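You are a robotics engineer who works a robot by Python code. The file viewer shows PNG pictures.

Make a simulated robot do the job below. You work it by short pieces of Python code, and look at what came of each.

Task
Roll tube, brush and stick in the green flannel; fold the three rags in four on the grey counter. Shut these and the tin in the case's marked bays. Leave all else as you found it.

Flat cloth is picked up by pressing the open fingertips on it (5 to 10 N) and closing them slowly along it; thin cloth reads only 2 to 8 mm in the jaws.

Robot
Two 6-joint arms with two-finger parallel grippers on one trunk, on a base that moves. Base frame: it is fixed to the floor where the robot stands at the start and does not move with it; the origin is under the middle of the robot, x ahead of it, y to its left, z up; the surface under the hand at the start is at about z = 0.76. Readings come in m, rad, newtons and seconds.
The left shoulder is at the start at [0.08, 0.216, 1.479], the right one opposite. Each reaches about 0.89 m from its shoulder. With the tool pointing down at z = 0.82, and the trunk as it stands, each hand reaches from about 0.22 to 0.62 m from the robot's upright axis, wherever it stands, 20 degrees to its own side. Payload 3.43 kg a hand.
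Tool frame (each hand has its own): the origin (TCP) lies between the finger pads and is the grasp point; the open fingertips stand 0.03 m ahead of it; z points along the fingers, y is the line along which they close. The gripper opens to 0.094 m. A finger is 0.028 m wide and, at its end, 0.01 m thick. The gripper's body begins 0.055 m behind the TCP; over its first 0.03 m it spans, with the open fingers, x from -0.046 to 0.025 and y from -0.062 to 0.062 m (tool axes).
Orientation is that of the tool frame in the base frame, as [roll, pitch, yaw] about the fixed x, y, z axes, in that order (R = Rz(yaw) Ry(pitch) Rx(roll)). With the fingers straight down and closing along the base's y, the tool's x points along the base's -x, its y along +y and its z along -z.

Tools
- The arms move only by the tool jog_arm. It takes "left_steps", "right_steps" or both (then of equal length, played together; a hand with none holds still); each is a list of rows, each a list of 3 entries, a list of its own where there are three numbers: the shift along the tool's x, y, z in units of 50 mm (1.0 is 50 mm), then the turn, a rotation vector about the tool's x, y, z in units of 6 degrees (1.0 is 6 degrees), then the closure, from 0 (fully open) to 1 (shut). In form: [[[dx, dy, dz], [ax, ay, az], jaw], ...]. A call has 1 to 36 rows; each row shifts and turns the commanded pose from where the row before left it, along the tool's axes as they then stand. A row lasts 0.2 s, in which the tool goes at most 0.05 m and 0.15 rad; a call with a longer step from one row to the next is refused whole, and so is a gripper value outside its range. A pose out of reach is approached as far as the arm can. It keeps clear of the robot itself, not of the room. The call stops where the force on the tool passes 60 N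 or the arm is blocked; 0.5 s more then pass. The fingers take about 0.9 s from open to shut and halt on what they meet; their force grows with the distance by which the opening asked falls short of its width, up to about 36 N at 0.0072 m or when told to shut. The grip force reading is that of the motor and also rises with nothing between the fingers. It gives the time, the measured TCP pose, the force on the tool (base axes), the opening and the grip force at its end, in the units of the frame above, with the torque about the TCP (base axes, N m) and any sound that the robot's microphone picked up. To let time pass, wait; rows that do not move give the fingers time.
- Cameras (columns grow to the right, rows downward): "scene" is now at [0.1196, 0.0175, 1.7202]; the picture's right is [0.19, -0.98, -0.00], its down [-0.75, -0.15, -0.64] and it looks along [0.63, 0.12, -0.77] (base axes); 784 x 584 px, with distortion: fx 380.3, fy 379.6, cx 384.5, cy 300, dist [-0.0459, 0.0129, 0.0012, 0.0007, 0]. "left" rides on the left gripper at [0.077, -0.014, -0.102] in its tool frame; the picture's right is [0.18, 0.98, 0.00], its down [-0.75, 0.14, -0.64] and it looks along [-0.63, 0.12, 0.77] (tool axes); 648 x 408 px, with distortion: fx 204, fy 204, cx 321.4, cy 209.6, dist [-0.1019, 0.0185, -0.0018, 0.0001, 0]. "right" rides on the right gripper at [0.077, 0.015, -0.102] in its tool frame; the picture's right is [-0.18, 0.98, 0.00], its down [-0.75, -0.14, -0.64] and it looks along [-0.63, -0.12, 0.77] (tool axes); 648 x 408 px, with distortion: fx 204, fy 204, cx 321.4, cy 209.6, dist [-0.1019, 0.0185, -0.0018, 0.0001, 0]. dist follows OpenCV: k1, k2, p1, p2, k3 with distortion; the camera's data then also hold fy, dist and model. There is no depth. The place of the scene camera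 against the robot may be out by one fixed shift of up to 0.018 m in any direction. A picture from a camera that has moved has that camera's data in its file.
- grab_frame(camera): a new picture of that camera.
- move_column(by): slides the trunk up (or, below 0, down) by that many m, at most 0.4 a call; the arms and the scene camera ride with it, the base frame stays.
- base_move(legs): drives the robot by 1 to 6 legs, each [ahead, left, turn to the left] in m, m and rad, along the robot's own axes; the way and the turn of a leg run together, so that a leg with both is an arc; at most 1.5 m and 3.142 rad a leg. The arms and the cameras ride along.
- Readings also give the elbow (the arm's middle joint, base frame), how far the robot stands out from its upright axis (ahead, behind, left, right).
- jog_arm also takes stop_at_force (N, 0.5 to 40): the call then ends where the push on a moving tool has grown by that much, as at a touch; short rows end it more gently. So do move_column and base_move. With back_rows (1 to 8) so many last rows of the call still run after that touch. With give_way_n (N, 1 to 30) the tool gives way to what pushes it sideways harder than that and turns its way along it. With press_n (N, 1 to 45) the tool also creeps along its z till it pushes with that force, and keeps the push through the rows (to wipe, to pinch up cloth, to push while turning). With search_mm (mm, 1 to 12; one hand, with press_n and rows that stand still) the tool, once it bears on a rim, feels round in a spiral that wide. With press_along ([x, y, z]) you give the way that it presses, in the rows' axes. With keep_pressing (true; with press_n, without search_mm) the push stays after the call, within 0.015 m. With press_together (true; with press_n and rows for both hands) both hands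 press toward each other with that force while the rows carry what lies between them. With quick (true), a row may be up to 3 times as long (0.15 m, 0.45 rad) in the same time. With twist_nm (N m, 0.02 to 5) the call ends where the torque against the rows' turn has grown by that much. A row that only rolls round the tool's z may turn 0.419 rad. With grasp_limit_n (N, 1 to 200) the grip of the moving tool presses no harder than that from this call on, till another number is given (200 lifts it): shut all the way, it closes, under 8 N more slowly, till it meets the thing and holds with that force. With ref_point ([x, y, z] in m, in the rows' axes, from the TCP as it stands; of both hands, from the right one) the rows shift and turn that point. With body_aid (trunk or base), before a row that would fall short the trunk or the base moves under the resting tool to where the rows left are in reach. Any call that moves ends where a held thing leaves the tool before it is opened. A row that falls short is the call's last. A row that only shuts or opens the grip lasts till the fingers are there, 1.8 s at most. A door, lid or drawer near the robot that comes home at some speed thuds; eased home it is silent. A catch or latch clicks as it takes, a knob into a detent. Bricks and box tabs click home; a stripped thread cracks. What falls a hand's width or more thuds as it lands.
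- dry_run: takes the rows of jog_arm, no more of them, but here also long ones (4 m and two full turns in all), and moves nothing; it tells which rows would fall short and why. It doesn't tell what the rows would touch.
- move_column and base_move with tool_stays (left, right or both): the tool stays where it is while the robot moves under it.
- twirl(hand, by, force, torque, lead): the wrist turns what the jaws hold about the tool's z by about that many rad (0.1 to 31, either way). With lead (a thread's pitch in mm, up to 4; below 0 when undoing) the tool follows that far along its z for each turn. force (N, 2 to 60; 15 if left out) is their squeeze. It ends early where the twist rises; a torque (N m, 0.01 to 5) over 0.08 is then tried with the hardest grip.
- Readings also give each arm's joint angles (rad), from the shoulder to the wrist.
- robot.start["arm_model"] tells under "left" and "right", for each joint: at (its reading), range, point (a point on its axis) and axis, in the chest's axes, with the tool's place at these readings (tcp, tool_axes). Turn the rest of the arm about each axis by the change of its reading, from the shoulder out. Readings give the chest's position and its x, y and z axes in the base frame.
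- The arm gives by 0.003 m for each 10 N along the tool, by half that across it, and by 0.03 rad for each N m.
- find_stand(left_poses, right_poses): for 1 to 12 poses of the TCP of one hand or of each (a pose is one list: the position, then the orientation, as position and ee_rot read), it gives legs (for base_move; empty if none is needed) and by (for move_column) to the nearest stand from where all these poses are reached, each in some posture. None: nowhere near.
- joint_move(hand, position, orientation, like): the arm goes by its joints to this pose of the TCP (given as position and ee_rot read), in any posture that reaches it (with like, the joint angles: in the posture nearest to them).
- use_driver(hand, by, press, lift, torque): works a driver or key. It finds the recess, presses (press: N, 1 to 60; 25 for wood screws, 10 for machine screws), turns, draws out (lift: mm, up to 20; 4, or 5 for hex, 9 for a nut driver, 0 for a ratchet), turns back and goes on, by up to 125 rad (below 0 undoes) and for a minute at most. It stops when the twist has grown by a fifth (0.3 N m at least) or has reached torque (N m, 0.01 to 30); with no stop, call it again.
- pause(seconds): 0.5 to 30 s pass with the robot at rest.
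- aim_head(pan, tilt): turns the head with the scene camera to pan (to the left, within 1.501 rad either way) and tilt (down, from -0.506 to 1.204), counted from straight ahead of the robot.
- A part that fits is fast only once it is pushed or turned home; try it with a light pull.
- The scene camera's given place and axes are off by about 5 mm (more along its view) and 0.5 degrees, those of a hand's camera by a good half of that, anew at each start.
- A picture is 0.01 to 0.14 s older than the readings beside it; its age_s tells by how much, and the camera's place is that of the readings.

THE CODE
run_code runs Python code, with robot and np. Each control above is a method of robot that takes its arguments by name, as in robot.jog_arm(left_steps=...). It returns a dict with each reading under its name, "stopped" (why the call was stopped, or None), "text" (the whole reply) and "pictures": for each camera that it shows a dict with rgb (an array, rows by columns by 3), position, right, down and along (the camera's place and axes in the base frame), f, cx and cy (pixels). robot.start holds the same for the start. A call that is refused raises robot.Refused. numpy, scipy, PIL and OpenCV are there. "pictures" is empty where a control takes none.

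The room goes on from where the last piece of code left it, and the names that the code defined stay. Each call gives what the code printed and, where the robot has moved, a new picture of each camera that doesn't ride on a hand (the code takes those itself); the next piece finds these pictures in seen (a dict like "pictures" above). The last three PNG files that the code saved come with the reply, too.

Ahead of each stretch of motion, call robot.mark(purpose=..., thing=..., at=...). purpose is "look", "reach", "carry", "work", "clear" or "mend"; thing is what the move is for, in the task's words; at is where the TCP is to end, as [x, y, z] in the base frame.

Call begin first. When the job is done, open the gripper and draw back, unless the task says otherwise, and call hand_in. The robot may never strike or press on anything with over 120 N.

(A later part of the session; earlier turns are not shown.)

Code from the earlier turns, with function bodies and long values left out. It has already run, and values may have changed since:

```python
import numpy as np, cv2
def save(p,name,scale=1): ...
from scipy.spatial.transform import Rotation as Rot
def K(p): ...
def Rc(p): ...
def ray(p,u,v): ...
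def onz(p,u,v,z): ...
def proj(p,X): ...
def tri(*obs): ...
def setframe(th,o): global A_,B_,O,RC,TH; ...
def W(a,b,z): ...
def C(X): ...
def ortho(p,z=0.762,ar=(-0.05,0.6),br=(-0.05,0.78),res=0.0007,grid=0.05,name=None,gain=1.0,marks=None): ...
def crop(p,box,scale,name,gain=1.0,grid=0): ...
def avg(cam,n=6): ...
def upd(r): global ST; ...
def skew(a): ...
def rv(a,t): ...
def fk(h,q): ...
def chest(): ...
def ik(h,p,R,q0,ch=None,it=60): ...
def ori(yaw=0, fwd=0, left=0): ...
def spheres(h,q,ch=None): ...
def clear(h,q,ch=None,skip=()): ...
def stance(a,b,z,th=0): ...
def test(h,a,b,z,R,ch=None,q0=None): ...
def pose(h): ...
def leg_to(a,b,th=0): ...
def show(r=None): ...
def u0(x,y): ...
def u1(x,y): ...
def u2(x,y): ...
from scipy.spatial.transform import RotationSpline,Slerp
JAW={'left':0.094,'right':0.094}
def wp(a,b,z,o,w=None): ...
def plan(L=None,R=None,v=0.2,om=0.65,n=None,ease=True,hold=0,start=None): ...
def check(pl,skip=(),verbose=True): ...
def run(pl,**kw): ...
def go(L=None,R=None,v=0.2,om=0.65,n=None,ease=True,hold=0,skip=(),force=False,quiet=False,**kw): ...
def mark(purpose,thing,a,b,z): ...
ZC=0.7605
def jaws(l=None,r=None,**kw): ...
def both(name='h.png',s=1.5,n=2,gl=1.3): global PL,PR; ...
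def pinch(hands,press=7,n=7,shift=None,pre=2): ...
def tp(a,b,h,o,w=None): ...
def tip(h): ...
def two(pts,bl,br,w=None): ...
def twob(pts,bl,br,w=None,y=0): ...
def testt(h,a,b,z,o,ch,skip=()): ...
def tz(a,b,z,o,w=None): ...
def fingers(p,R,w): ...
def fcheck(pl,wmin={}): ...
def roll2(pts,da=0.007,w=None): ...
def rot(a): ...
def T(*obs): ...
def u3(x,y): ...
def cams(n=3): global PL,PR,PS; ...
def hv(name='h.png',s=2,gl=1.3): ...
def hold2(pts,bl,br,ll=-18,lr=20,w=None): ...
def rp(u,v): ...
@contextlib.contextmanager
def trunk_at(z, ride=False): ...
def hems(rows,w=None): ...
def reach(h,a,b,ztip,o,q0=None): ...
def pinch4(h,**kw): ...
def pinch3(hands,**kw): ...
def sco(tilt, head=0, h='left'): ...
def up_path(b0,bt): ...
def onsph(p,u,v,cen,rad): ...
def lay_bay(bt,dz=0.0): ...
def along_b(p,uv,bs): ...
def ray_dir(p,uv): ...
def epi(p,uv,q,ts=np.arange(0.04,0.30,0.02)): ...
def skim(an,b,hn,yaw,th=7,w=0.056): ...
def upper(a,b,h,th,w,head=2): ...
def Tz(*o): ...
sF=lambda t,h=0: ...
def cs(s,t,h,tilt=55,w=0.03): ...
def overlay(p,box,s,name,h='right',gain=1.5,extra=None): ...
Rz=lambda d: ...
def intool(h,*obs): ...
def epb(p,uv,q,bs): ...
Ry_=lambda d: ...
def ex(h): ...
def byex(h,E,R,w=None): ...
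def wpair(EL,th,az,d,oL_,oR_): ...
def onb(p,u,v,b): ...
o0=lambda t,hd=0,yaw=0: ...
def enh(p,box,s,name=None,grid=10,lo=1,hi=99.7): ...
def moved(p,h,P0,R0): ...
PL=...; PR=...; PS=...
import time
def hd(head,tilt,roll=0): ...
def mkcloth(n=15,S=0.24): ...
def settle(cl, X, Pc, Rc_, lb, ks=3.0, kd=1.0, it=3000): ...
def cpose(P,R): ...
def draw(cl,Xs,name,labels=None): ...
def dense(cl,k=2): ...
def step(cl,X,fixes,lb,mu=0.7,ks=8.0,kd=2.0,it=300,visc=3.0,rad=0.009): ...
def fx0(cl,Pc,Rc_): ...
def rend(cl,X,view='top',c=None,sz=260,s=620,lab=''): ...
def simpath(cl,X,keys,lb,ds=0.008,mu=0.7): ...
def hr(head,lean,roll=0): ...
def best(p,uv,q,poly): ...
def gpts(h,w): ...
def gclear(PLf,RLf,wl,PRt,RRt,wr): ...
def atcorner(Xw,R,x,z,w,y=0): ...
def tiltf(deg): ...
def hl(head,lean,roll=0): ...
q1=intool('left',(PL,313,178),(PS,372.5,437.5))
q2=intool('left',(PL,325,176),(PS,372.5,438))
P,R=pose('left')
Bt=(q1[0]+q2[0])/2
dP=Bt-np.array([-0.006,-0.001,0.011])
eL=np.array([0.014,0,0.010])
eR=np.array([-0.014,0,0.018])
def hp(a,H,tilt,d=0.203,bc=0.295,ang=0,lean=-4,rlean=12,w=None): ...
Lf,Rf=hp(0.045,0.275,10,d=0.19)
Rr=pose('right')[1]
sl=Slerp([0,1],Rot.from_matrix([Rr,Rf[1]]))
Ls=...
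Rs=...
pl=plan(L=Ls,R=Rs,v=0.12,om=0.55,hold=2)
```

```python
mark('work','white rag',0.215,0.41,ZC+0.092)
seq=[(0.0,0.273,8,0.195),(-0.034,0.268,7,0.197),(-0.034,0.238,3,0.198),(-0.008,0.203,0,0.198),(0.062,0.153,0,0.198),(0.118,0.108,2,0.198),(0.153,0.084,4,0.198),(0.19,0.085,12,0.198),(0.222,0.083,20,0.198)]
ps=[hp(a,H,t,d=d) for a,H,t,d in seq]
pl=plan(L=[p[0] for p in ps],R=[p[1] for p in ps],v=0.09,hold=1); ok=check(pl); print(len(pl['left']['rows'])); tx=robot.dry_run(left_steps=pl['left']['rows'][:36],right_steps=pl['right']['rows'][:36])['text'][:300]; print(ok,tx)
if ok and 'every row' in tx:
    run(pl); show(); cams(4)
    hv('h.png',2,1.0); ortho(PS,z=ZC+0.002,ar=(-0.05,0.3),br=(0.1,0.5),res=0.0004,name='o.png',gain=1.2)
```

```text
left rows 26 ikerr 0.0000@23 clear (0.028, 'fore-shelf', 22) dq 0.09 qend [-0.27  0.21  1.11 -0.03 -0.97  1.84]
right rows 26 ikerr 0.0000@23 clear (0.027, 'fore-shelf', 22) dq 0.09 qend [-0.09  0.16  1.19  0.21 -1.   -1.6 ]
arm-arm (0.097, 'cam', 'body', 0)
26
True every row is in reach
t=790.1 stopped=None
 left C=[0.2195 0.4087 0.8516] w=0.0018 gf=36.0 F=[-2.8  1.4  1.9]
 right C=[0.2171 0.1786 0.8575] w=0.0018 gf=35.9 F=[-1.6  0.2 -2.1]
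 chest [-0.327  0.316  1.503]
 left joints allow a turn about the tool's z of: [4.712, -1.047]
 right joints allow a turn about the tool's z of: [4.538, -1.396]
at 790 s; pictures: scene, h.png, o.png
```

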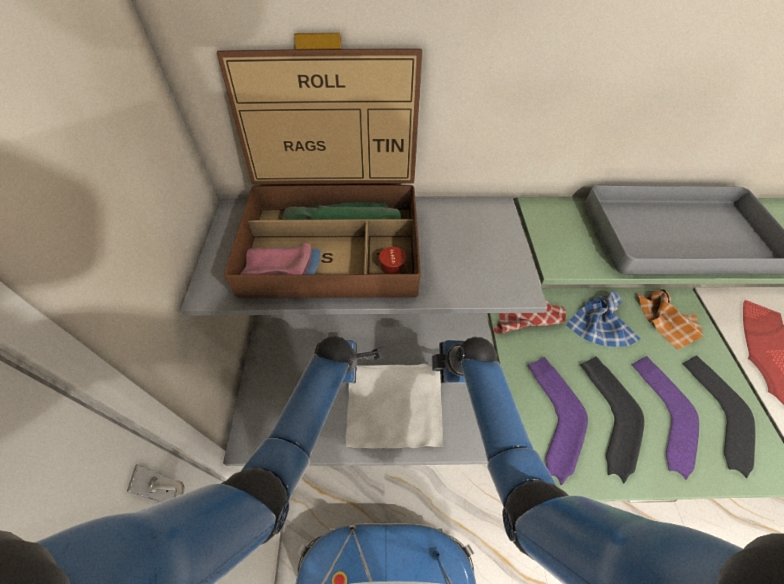

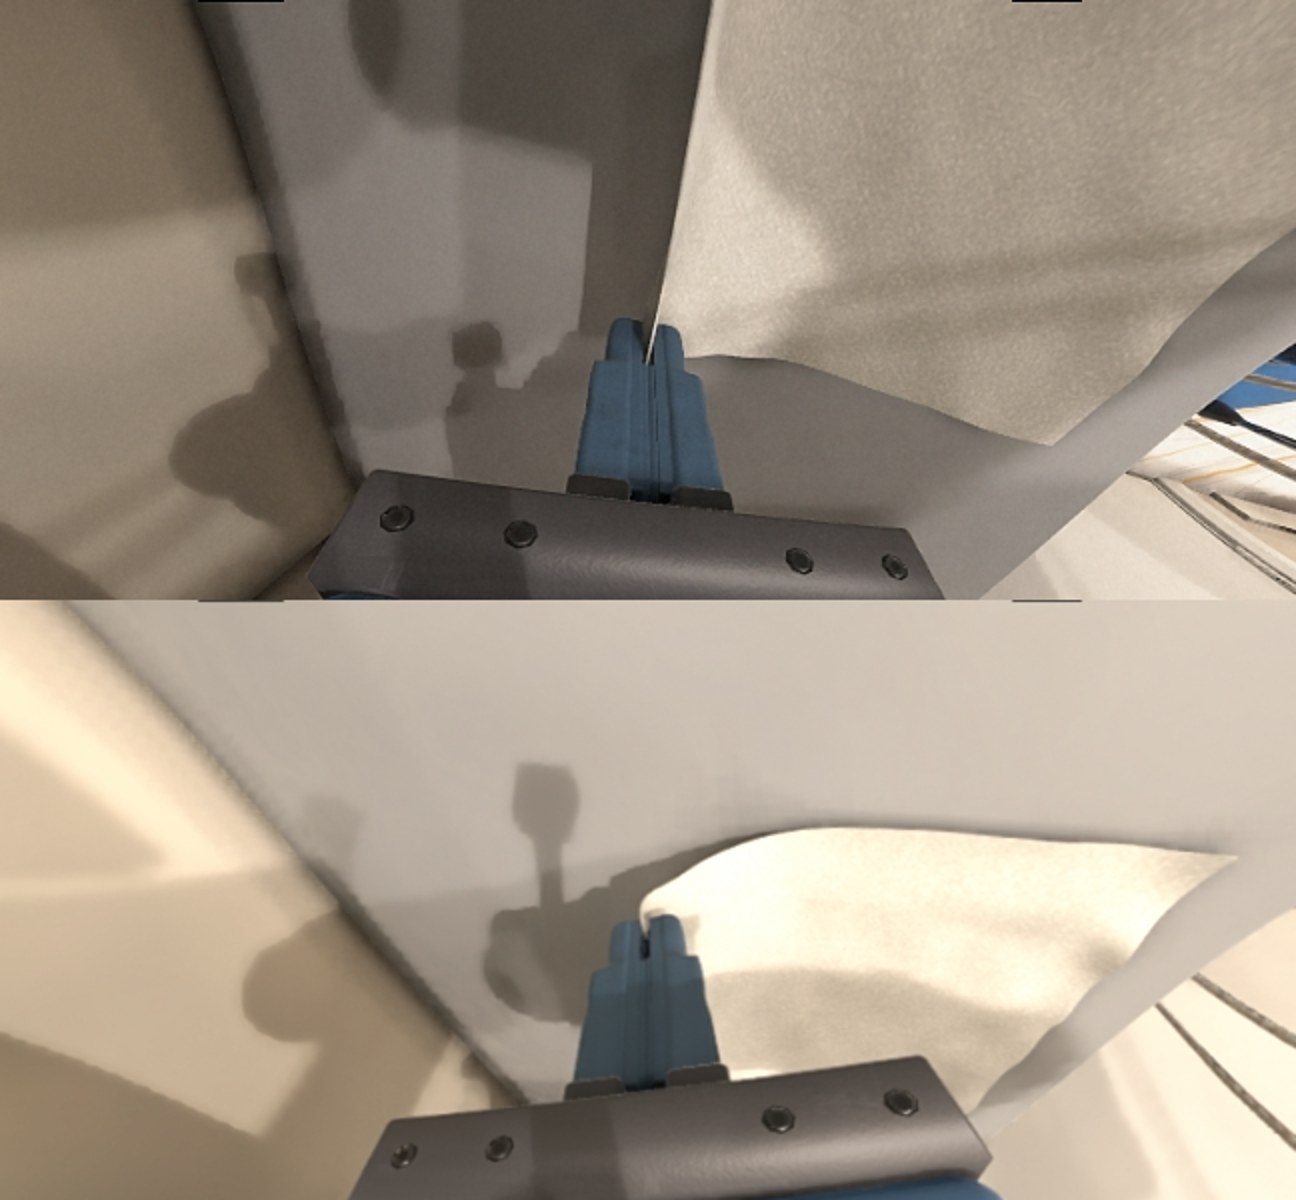

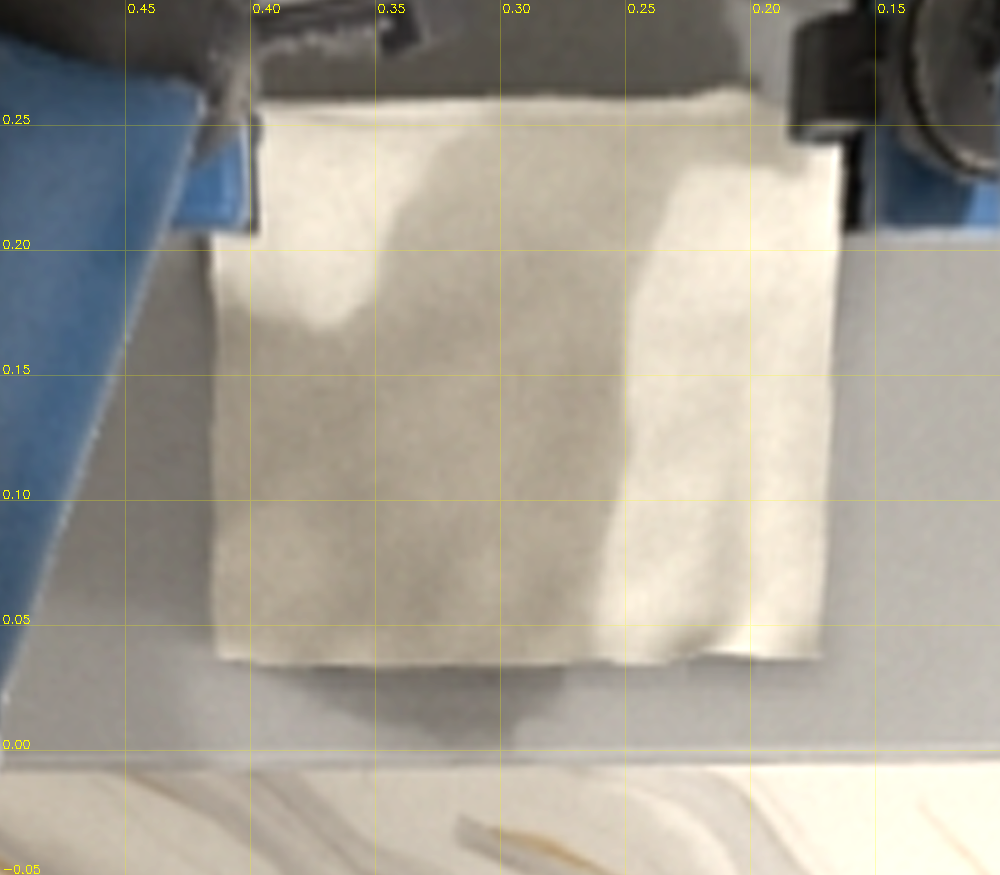

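```python
print(C(onz(PL,525,222,ZC+0.002)).round(3),C(onz(PR,618,128.5,ZC+0.002)).round(3))
mark('work','white rag',0.042,0.41,ZC+0.041)
seq=[(0.182,0.096,21,0.2955),(0.134,0.094,24,0.296),(0.092,0.072,28,0.297),(0.062,0.042,30,0.2975),(0.048,0.033,33,0.2975)]
ps=[hp(a,H,t,d=0.198,bc=bc) for a,H,t,bc in seq]
pl=plan(L=[p[0] for p in ps],R=[p[1] for p in ps],v=0.09,hold=1); ok=check(pl); tx=robot.dry_run(left_steps=pl['left']['rows'][:36],right_steps=pl['right']['rows'][:36])['text'][:300]; print(ok,tx)
if ok and 'every row' in tx:
    run(pl); show(); cams(4)
    hv('h.png',2,1.0); ortho(PS,z=ZC+0.004,ar=(-0.05,0.25),br=(0.1,0.5),res=0.0004,name='o.png',gain=1.2)
```

```text
[0.042 0.413 0.762] [0.032 0.178 0.762]
left rows 14 ikerr 0.0000@12 clear (0.032, 'fore-shelf', 0) dq 0.10 qend [-0.54 -0.27  1.39 -0.39 -0.62  2.34]
right rows 14 ikerr 0.0000@12 clear (0.032, 'fore-shelf', 0) dq 0.09 qend [-0.2  -0.34  1.45  0.19 -0.51 -1.56]
arm-arm (0.104, 'cam', 'body', 0)
True every row is in reach
t=793.4 stopped=None
 left C=[0.043  0.4109 0.8   ] w=0.0018 gf=35.9 F=[-0.1  1.1  2.1]
 right C=[0.0397 0.1806 0.8065] w=0.0018 gf=35.8 F=[-0.4 -0.9 -2.3]
 chest [-0.328  0.316  1.503]
 left joints allow a turn about the tool's z of: [5.236, -0.524]
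 right joints allow a turn about the tool's z of: [4.538, -1.396]
at 793 s; pictures: scene, h.png, o.png
```

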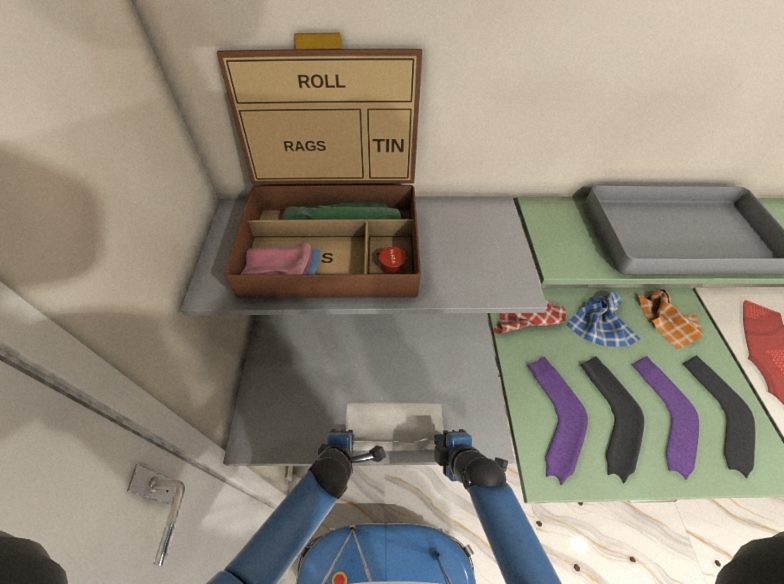

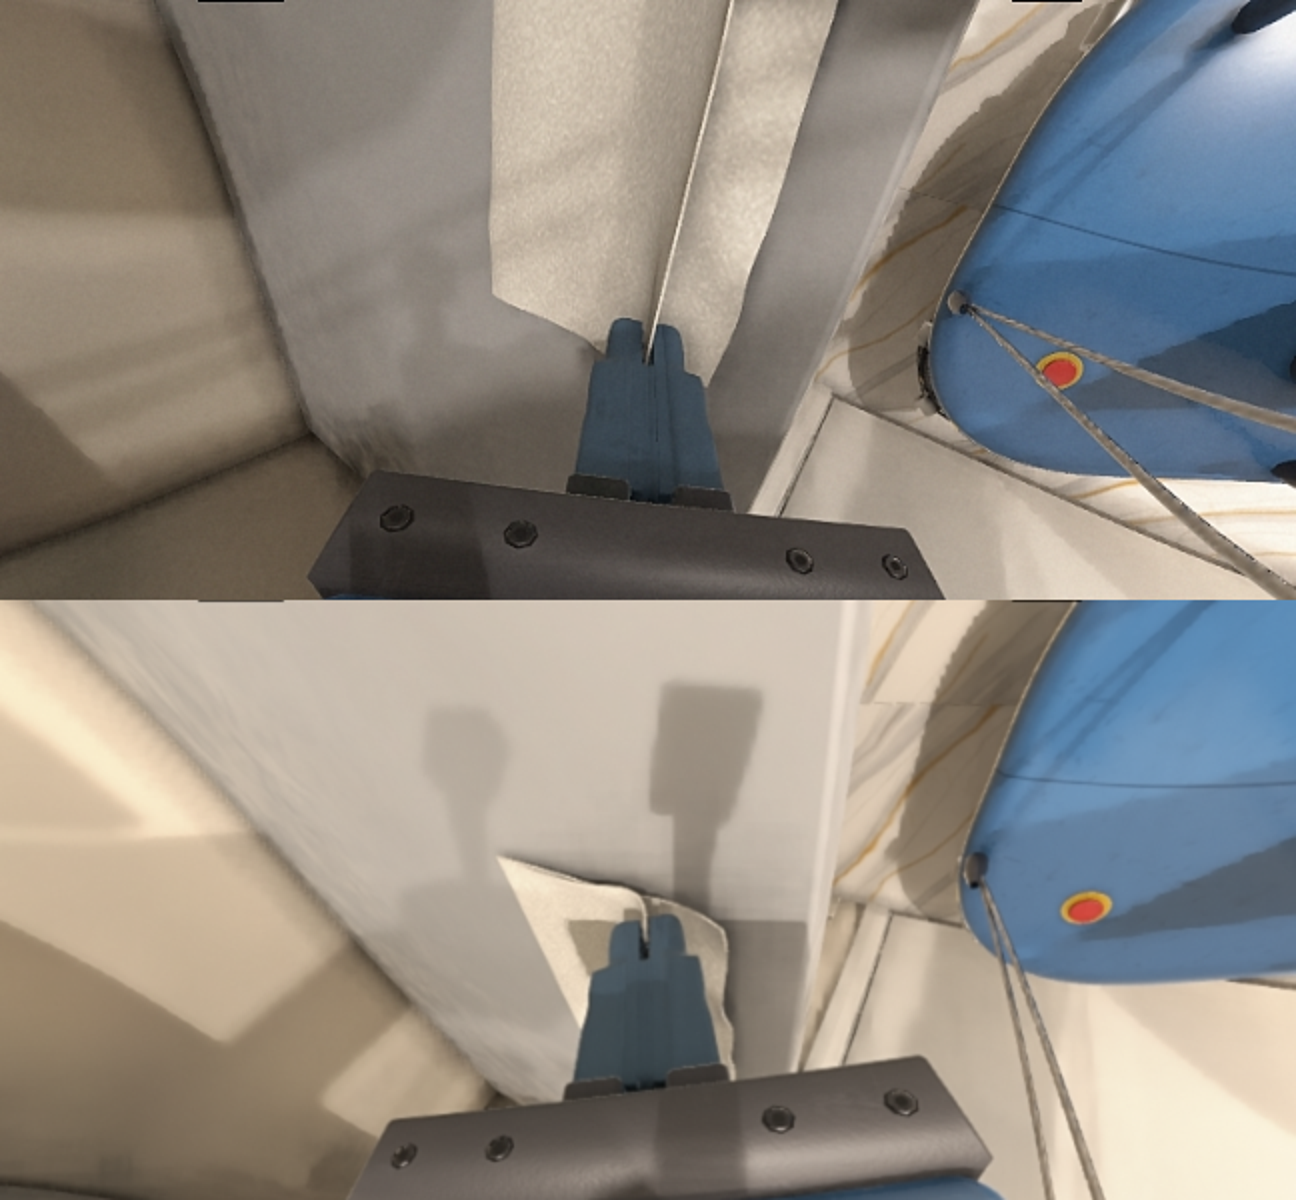

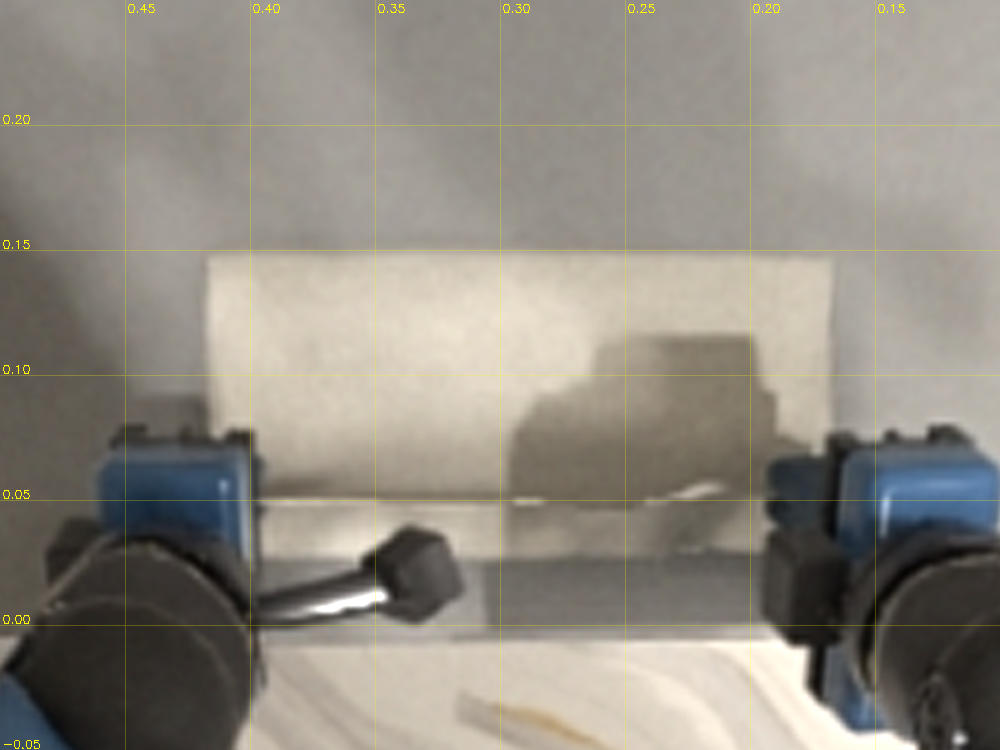

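```python
mark('clear','white rag',0.08,0.405,ZC+0.095)
tl,tr=tip('left'),tip('right'); Rl=pose('left')[1]; Rr=pose('right')[1]; print(tl,tr)
jaws(l=0.022,r=0.022)
L=[tp(tl[0]-0.02,tl[1]+0.001,tl[2]+0.005,Rl,0.022),tp(tl[0]-0.04,tl[1]+0.002,tl[2]+0.022,tiltf(30)@ori(88,0,-4),0.024),tp(0.03,0.41,0.075,tiltf(17)@ori(55,0,-4),0.035),tp(0.08,0.402,0.065,ori(0,0,-3),0.044)]
R=[tp(tr[0]-0.02,tr[1],tr[2]+0.005,Rr,0.022),tp(tr[0]-0.04,tr[1]-0.002,tr[2]+0.022,tiltf(30)@ori(90,0,12),0.024),tp(0.02,0.14,0.075,tiltf(20)@ori(90,0,14),0.03),tp(0.03,0.085,0.11,tiltf(10)@ori(90,0,16),0.03)]
pl=plan(L=L,R=R,v=0.1,om=0.6,hold=0); ok=check(pl); tx=robot.dry_run(left_steps=pl['left']['rows'][:36],right_steps=pl['right']['rows'][:36])['text'][:300]; print(ok,tx)
if ok and 'every row' in tx:
    run(pl); show(); cams(4)
    enh(PL,(150,20,520,260),3,'l.png'); ortho(PS,z=ZC+0.004,ar=(-0.05,0.25),br=(0.1,0.5),res=0.0004,name='o.png',gain=1.2); enh(PR,(180,60,460,260),3.5,'r.png')
```

```text
[0.0594 0.4087 0.0145] [0.0557 0.1869 0.0214]
left rows 17 ikerr 0.0000@4 clear (0.063, 'body-counter', 0) dq 0.21 qend [-0.35  0.01  1.43  0.05 -1.41  0.34]
right rows 17 ikerr 0.0001@16 clear (0.069, 'body-counter', 0) dq 0.09 qend [ 0.33 -0.28  1.8   0.32 -1.46 -1.95]
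arm-arm (0.106, 'cam', 'body', 0)
True every row is in reach
t=798.0 stopped=None
 left C=[0.0796 0.4036 0.8552] w=0.0422 gf=0.0 F=[-1.3  1.9  2.1]
 right C=[0.0251 0.0764 0.8985] w=0.0308 gf=0.0 F=[-1.4  0.  -1.9]
 chest [-0.328  0.316  1.503]
 left joints allow a turn about the tool's z of: [3.316, -2.618]
 right joints allow a turn about the tool's z of: [4.887, -1.047]
at 798 s; pictures: scene, l.png, o.png, r.png
```

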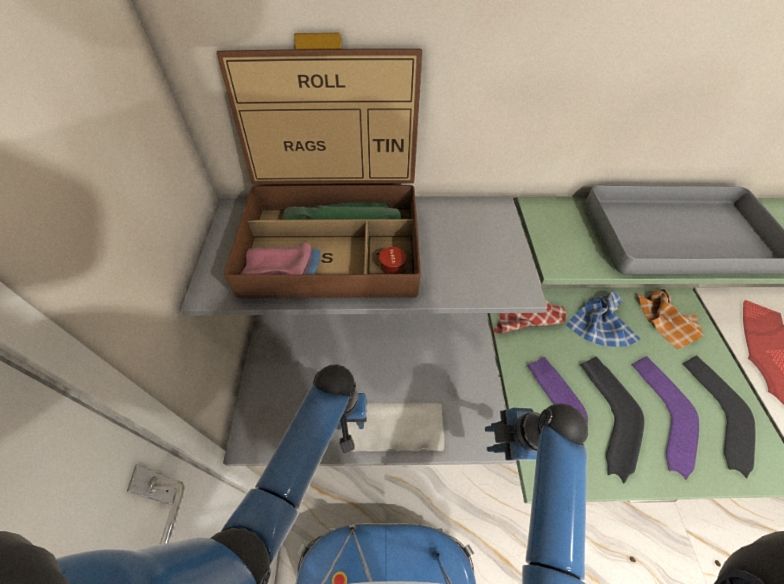

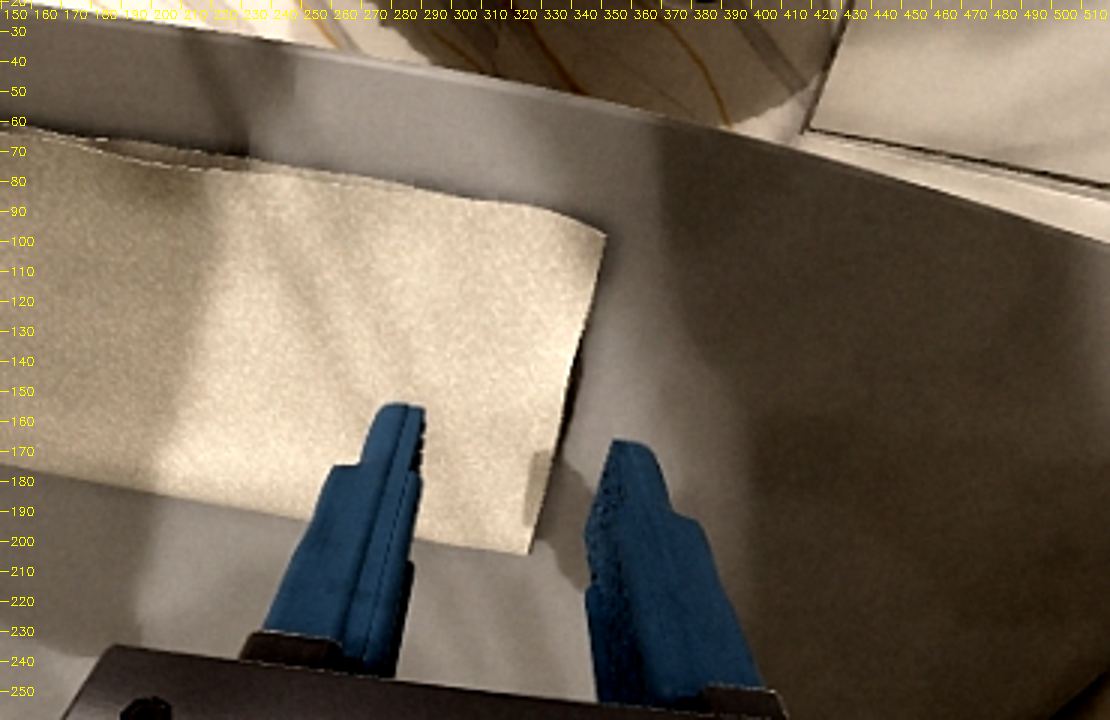

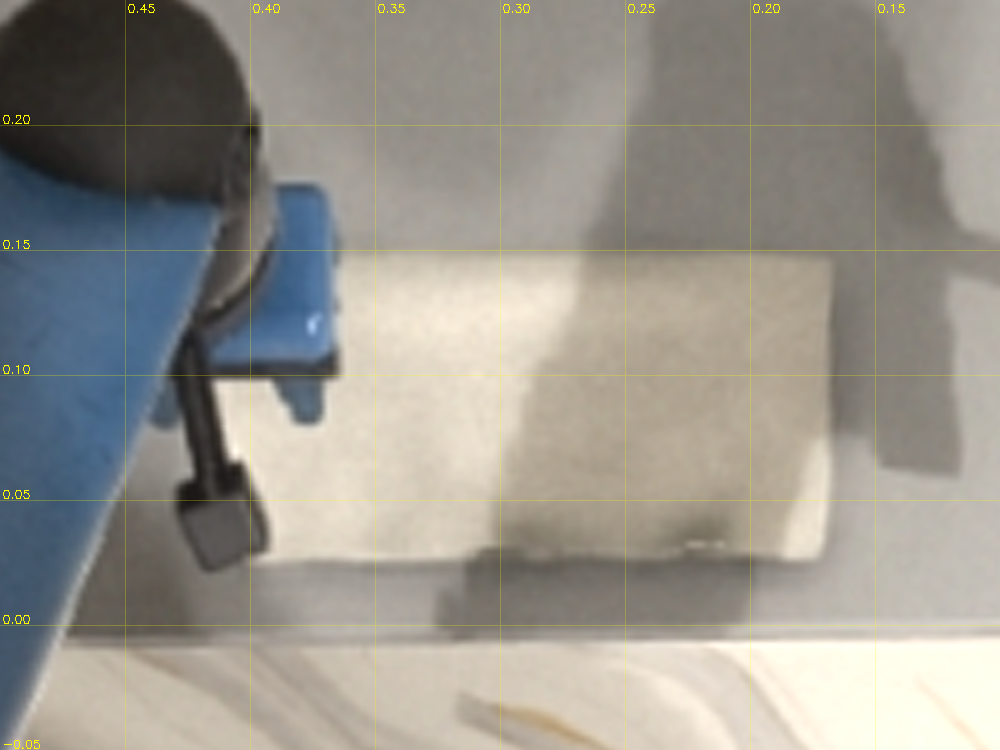

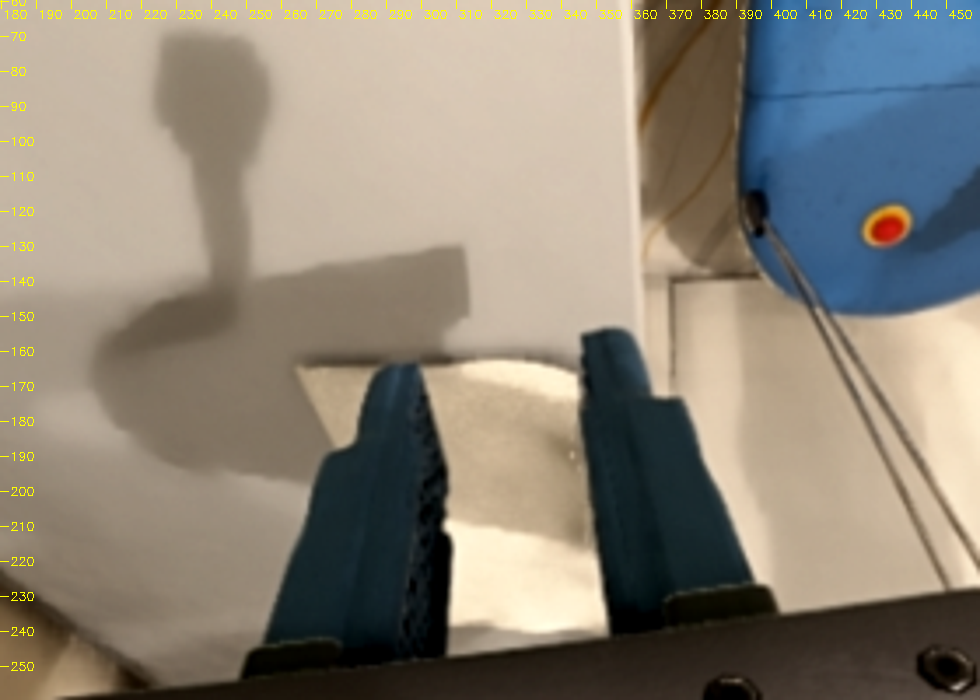

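```python
E=np.array([C(onz(PL,*uv,ZC+0.005)) for uv in((351,98),(338,152),(326,204))]); print(E.round(3))
eb=E[1,1]; ac=(E[0,0]+E[2,0])/2; an=np.degrees(np.arctan2(E[2,1]-E[0,1],E[2,0]-E[0,0])); print(eb,ac,an)
mark('reach','white rag',ac,eb-0.014,ZC+0.033)
go(L=[tp(ac-0.002,eb-0.014,0.025,(an,0,-3),0.044),tp(ac,eb-0.015,0.0025,(an,0,-3),0.044)],v=0.08,quiet=True)
cams(3); enh(PL,(200,40,480,260),3.5,'l0.png')
```

```text
[[0.033 0.415 0.766]
 [0.083 0.416 0.766]
 [0.15  0.417 0.766]]
0.4160329026961063 0.09130386664757079 0.9705759455790105
at 799 s; pictures: scene, l0.png
```

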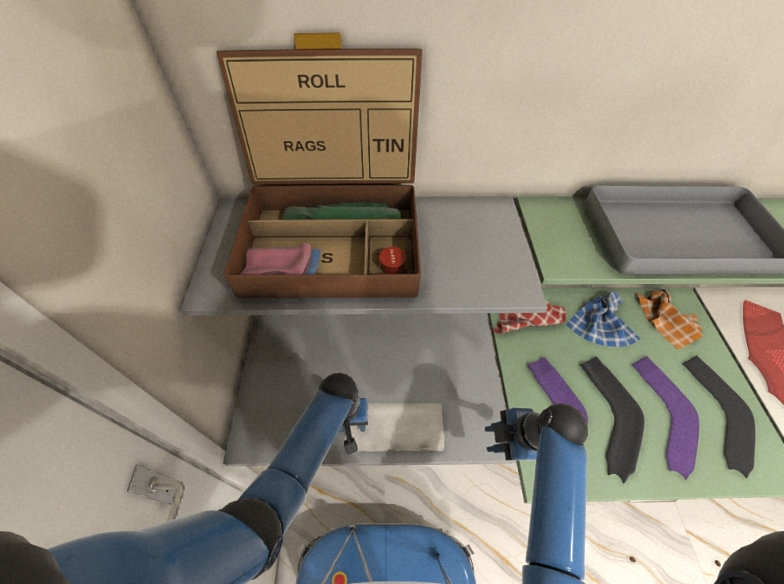

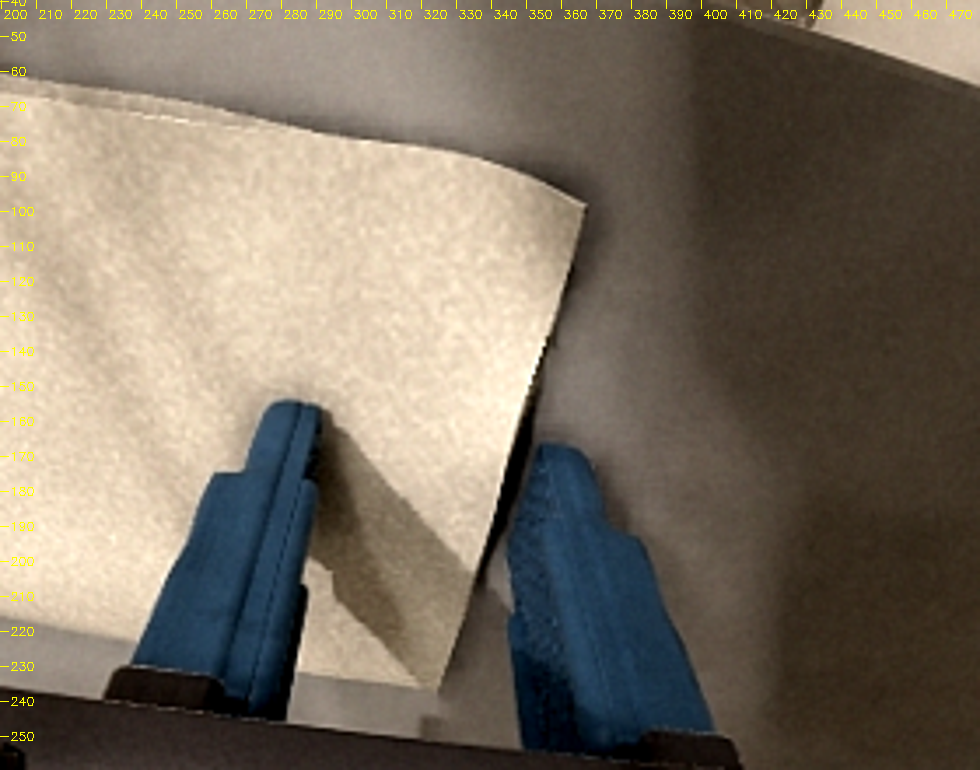

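```python
mark('work','white rag',ac,eb-0.035,ZC+0.03)
z=[0,0,0]; upd(robot.jog_arm(left_steps=[[z,z,1-0.044/0.094]]*3,press_n=7)); print(tip('left'))
pinch4('left',press=8,n=5,pre=2,wend=0.016,dy=-0.5); print(tip('left'))
cams(5); enh(PL,(240,60,420,260),5,'l.png'); ortho(PS,z=ZC+0.004,ar=(-0.05,0.25),br=(0.1,0.5),res=0.0004,name='o.png',gain=1.2)
```

```text
[0.0915 0.4019 0.0012]
t=802.2 stopped=None
 left C=[0.0922 0.3839 0.7915] w=0.0066 gf=5.0 F=[-0.   5.1  6.6]
 right C=[0.0248 0.0766 0.8985] w=0.0308 gf=0.0 F=[-2.3  0.  -1.4]
 chest [-0.328  0.316  1.503]
 left joints allow a turn about the tool's z of: [3.316, -2.618]
[0.0923 0.3825 0.001 ]
at 802 s; pictures: scene, l.png, o.png
```

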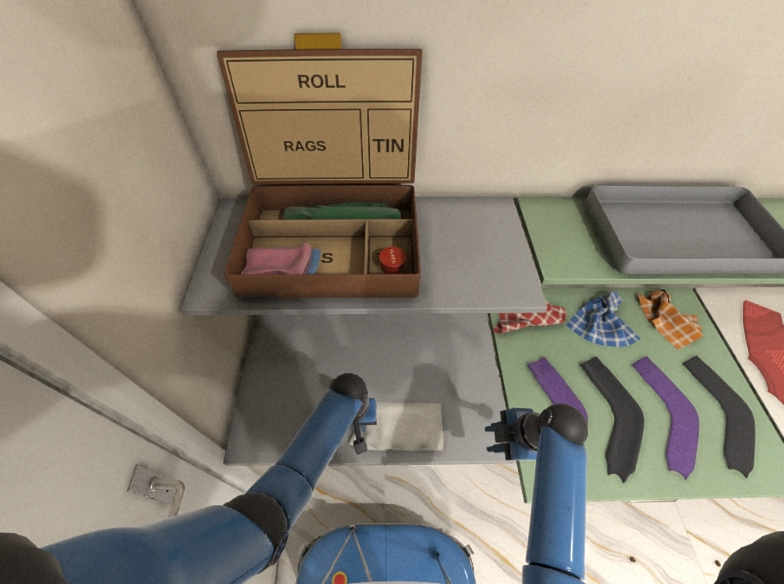

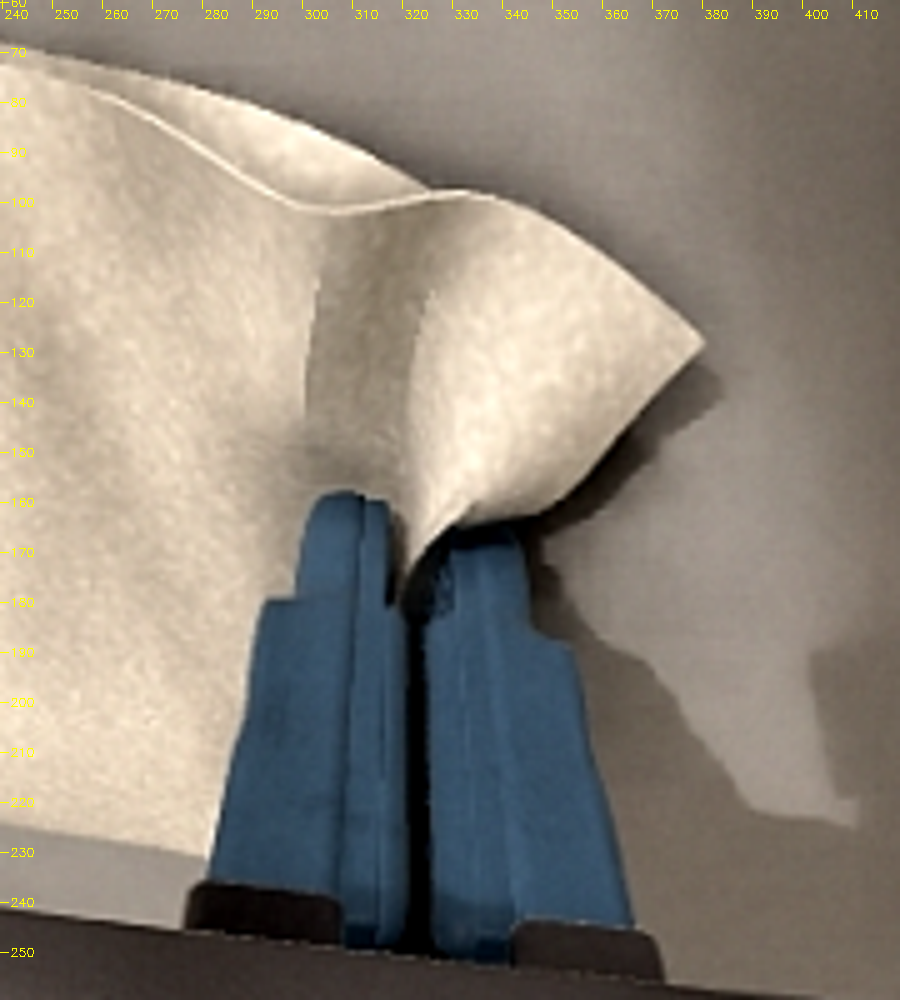

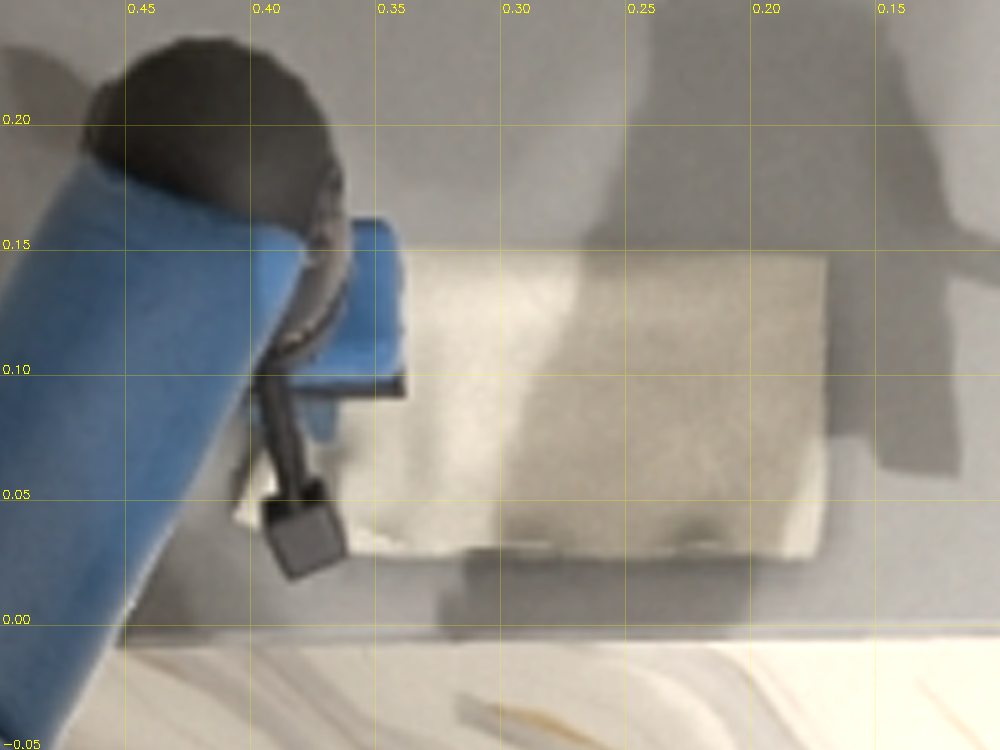

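```python
z=[0,0,0]; upd(robot.jog_arm(left_steps=[[z,z,1-0.0035/0.094],[z,z,1.0],[z,z,1.0]])); JAW['left']=0.0; show()
cams(5); enh(PL,(240,60,420,260),5,'l.png')
```

```text
t=804.0 stopped=None
 left C=[0.0925 0.3836 0.7919] w=0.0034 gf=36.2 F=[-0.5  3.3  1.5]
 right C=[0.0251 0.0765 0.8985] w=0.0308 gf=0.0 F=[-2.3  0.  -1.4]
 chest [-0.328  0.316  1.503]
 left joints allow a turn about the tool's z of: [3.316, -2.618]
at 804 s; pictures: scene, l.png
```

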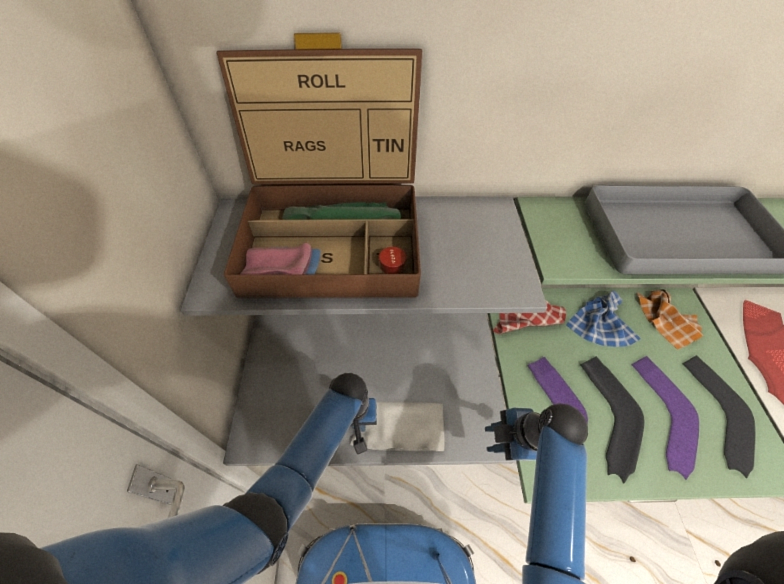

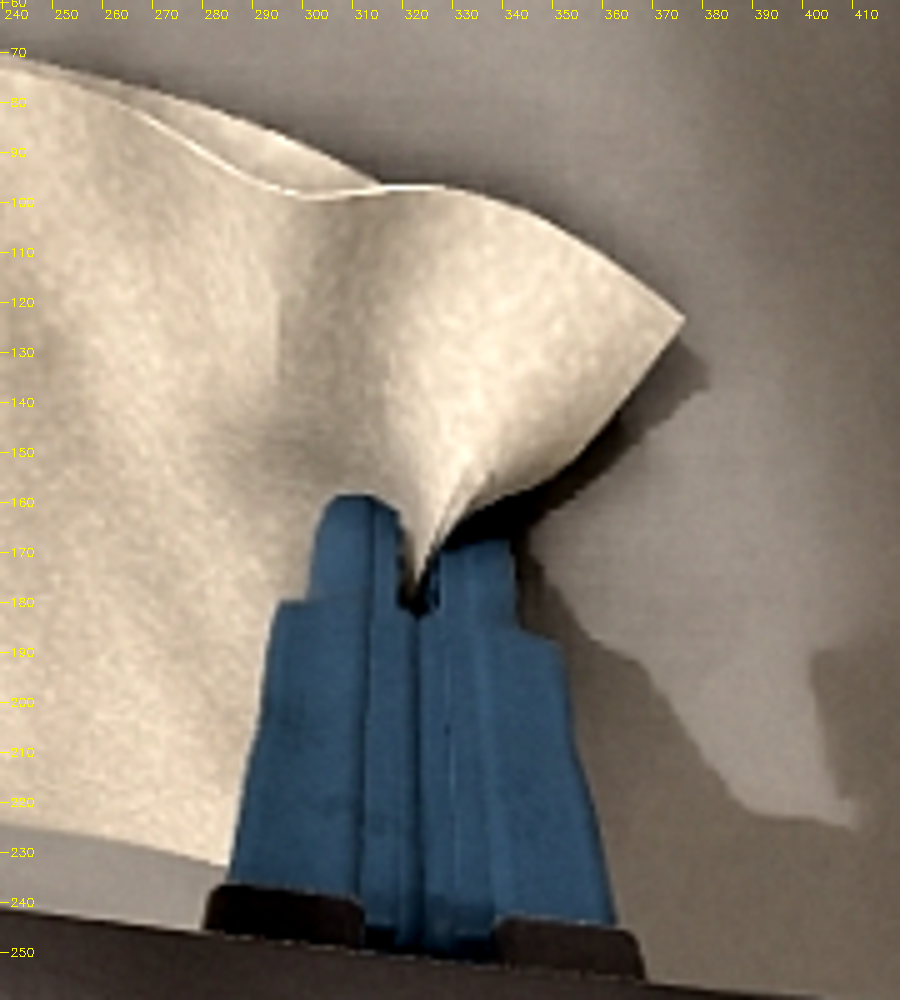

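```python
mark('carry','white rag',0.092,0.368,ZC+0.085)
go(L=[tp(0.092,0.379,0.02,(0,0,-3)),tp(0.092,0.368,0.055,(0,0,-2))],v=0.06,hold=1)
cams(5); enh(PL,(220,30,440,260),4.5,'l.png'); enh(PS,(320,380,460,470),7,'s.png')
```

```text
left rows 7 ikerr 0.0001@1 clear (0.074, 'fore-shelf', 6) dq 0.06 qend [-0.43  0.09  1.3   0.03 -1.37  0.42]
arm-arm (0.208, 'body', 'body', 6)
t=805.5 stopped=None
 left C=[0.0908 0.3698 0.8431] w=0.0034 gf=35.9 F=[ 0.3  0.9 -0.7]
 right C=[0.0251 0.0765 0.8985] w=0.0308 gf=0.0 F=[-2.4  0.1 -1.4]
 chest [-0.328  0.316  1.503]
 left joints allow a turn about the tool's z of: [3.316, -2.443]
at 806 s; pictures: scene, l.png, s.png
```

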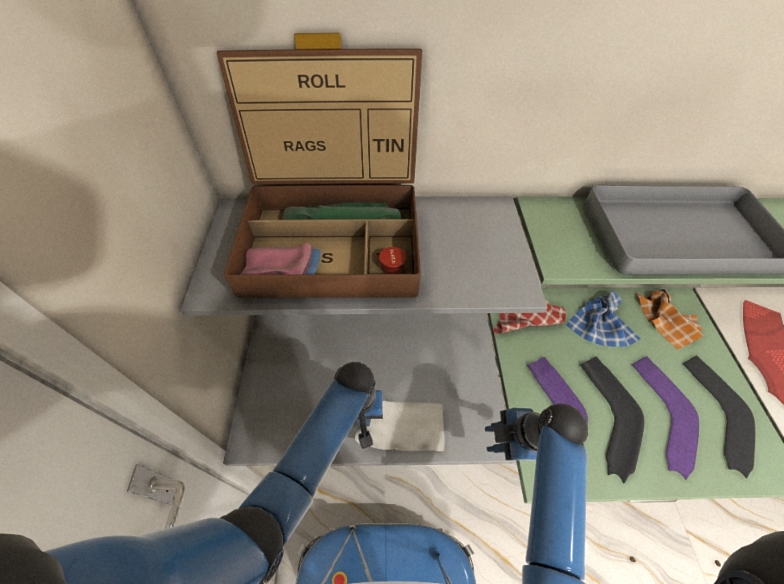

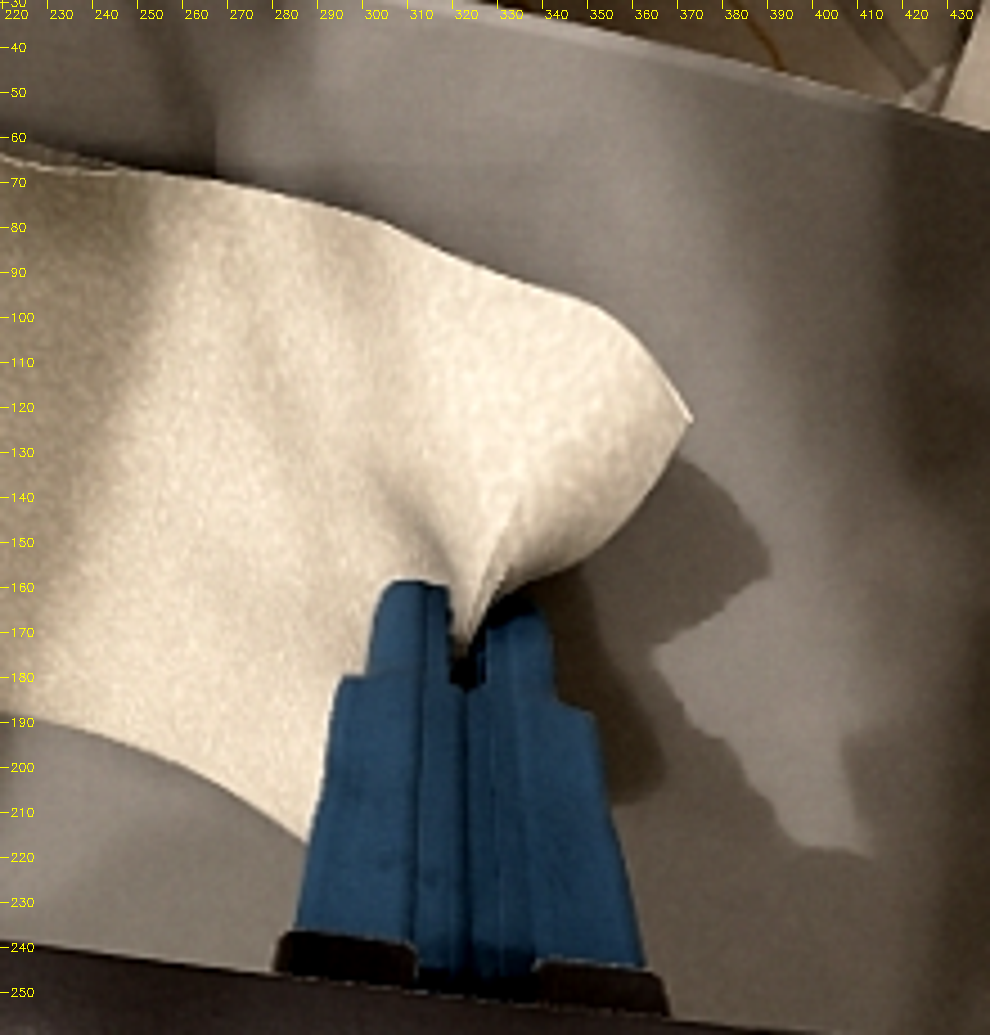

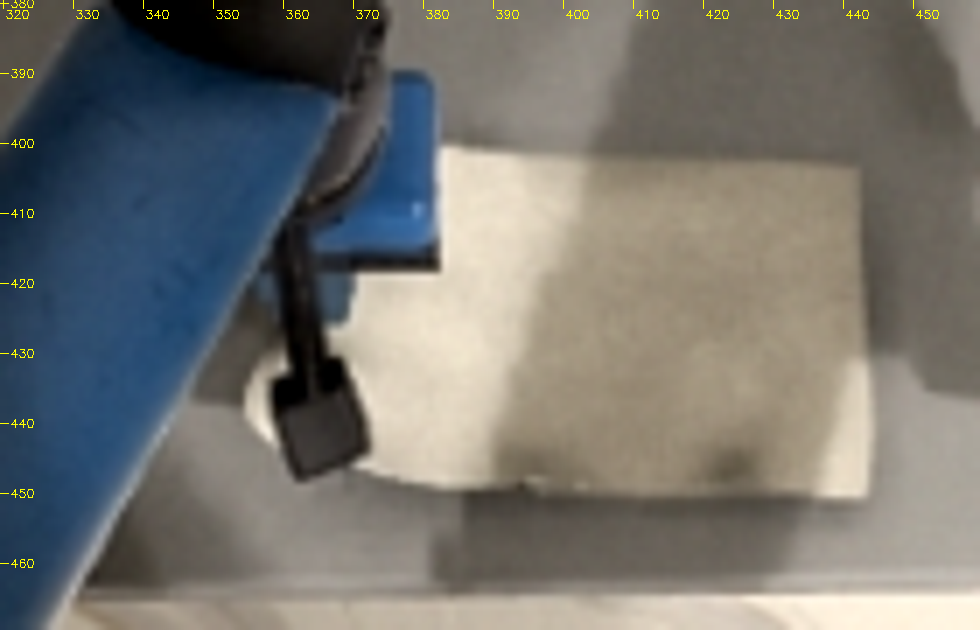

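```python
mark('carry','white rag',0.11,0.41,ZC+0.267)
go(L=[tp(0.095,0.36,0.135,(-16,2,0)),tp(0.108,0.388,0.212,(-56,8,0)),tp(0.118,0.41,0.238,(-90,13,0))],v=0.11,om=0.5,hold=2)
time.sleep(1.5); cams(4); enh(PL,(230,40,420,260),4.5,'l.png'); enh(PS,(290,340,430,450),7,'s.png'); enh(PR,(180,150,460,330),3.5,'r.png')
```

```text
left rows 20 ikerr 0.0000@18 clear (0.033, 'body-shelf', 13) dq 0.11 qend [-0.37 -0.02  1.99 -0.08 -1.75 -1.22]
arm-arm (0.191, 'body', 'body', 5)
t=809.6 stopped=None
 left C=[0.1121 0.4081 1.0279] w=0.0033 gf=36.0 F=[-1.5 -1.2  0.2]
 right C=[0.0251 0.0765 0.8985] w=0.0308 gf=0.1 F=[-2.4  0.1 -1.4]
 chest [-0.328  0.316  1.503]
 left joints allow a turn about the tool's z of: [1.745, -4.189]
at 810 s; pictures: scene, l.png, s.png, r.png
```

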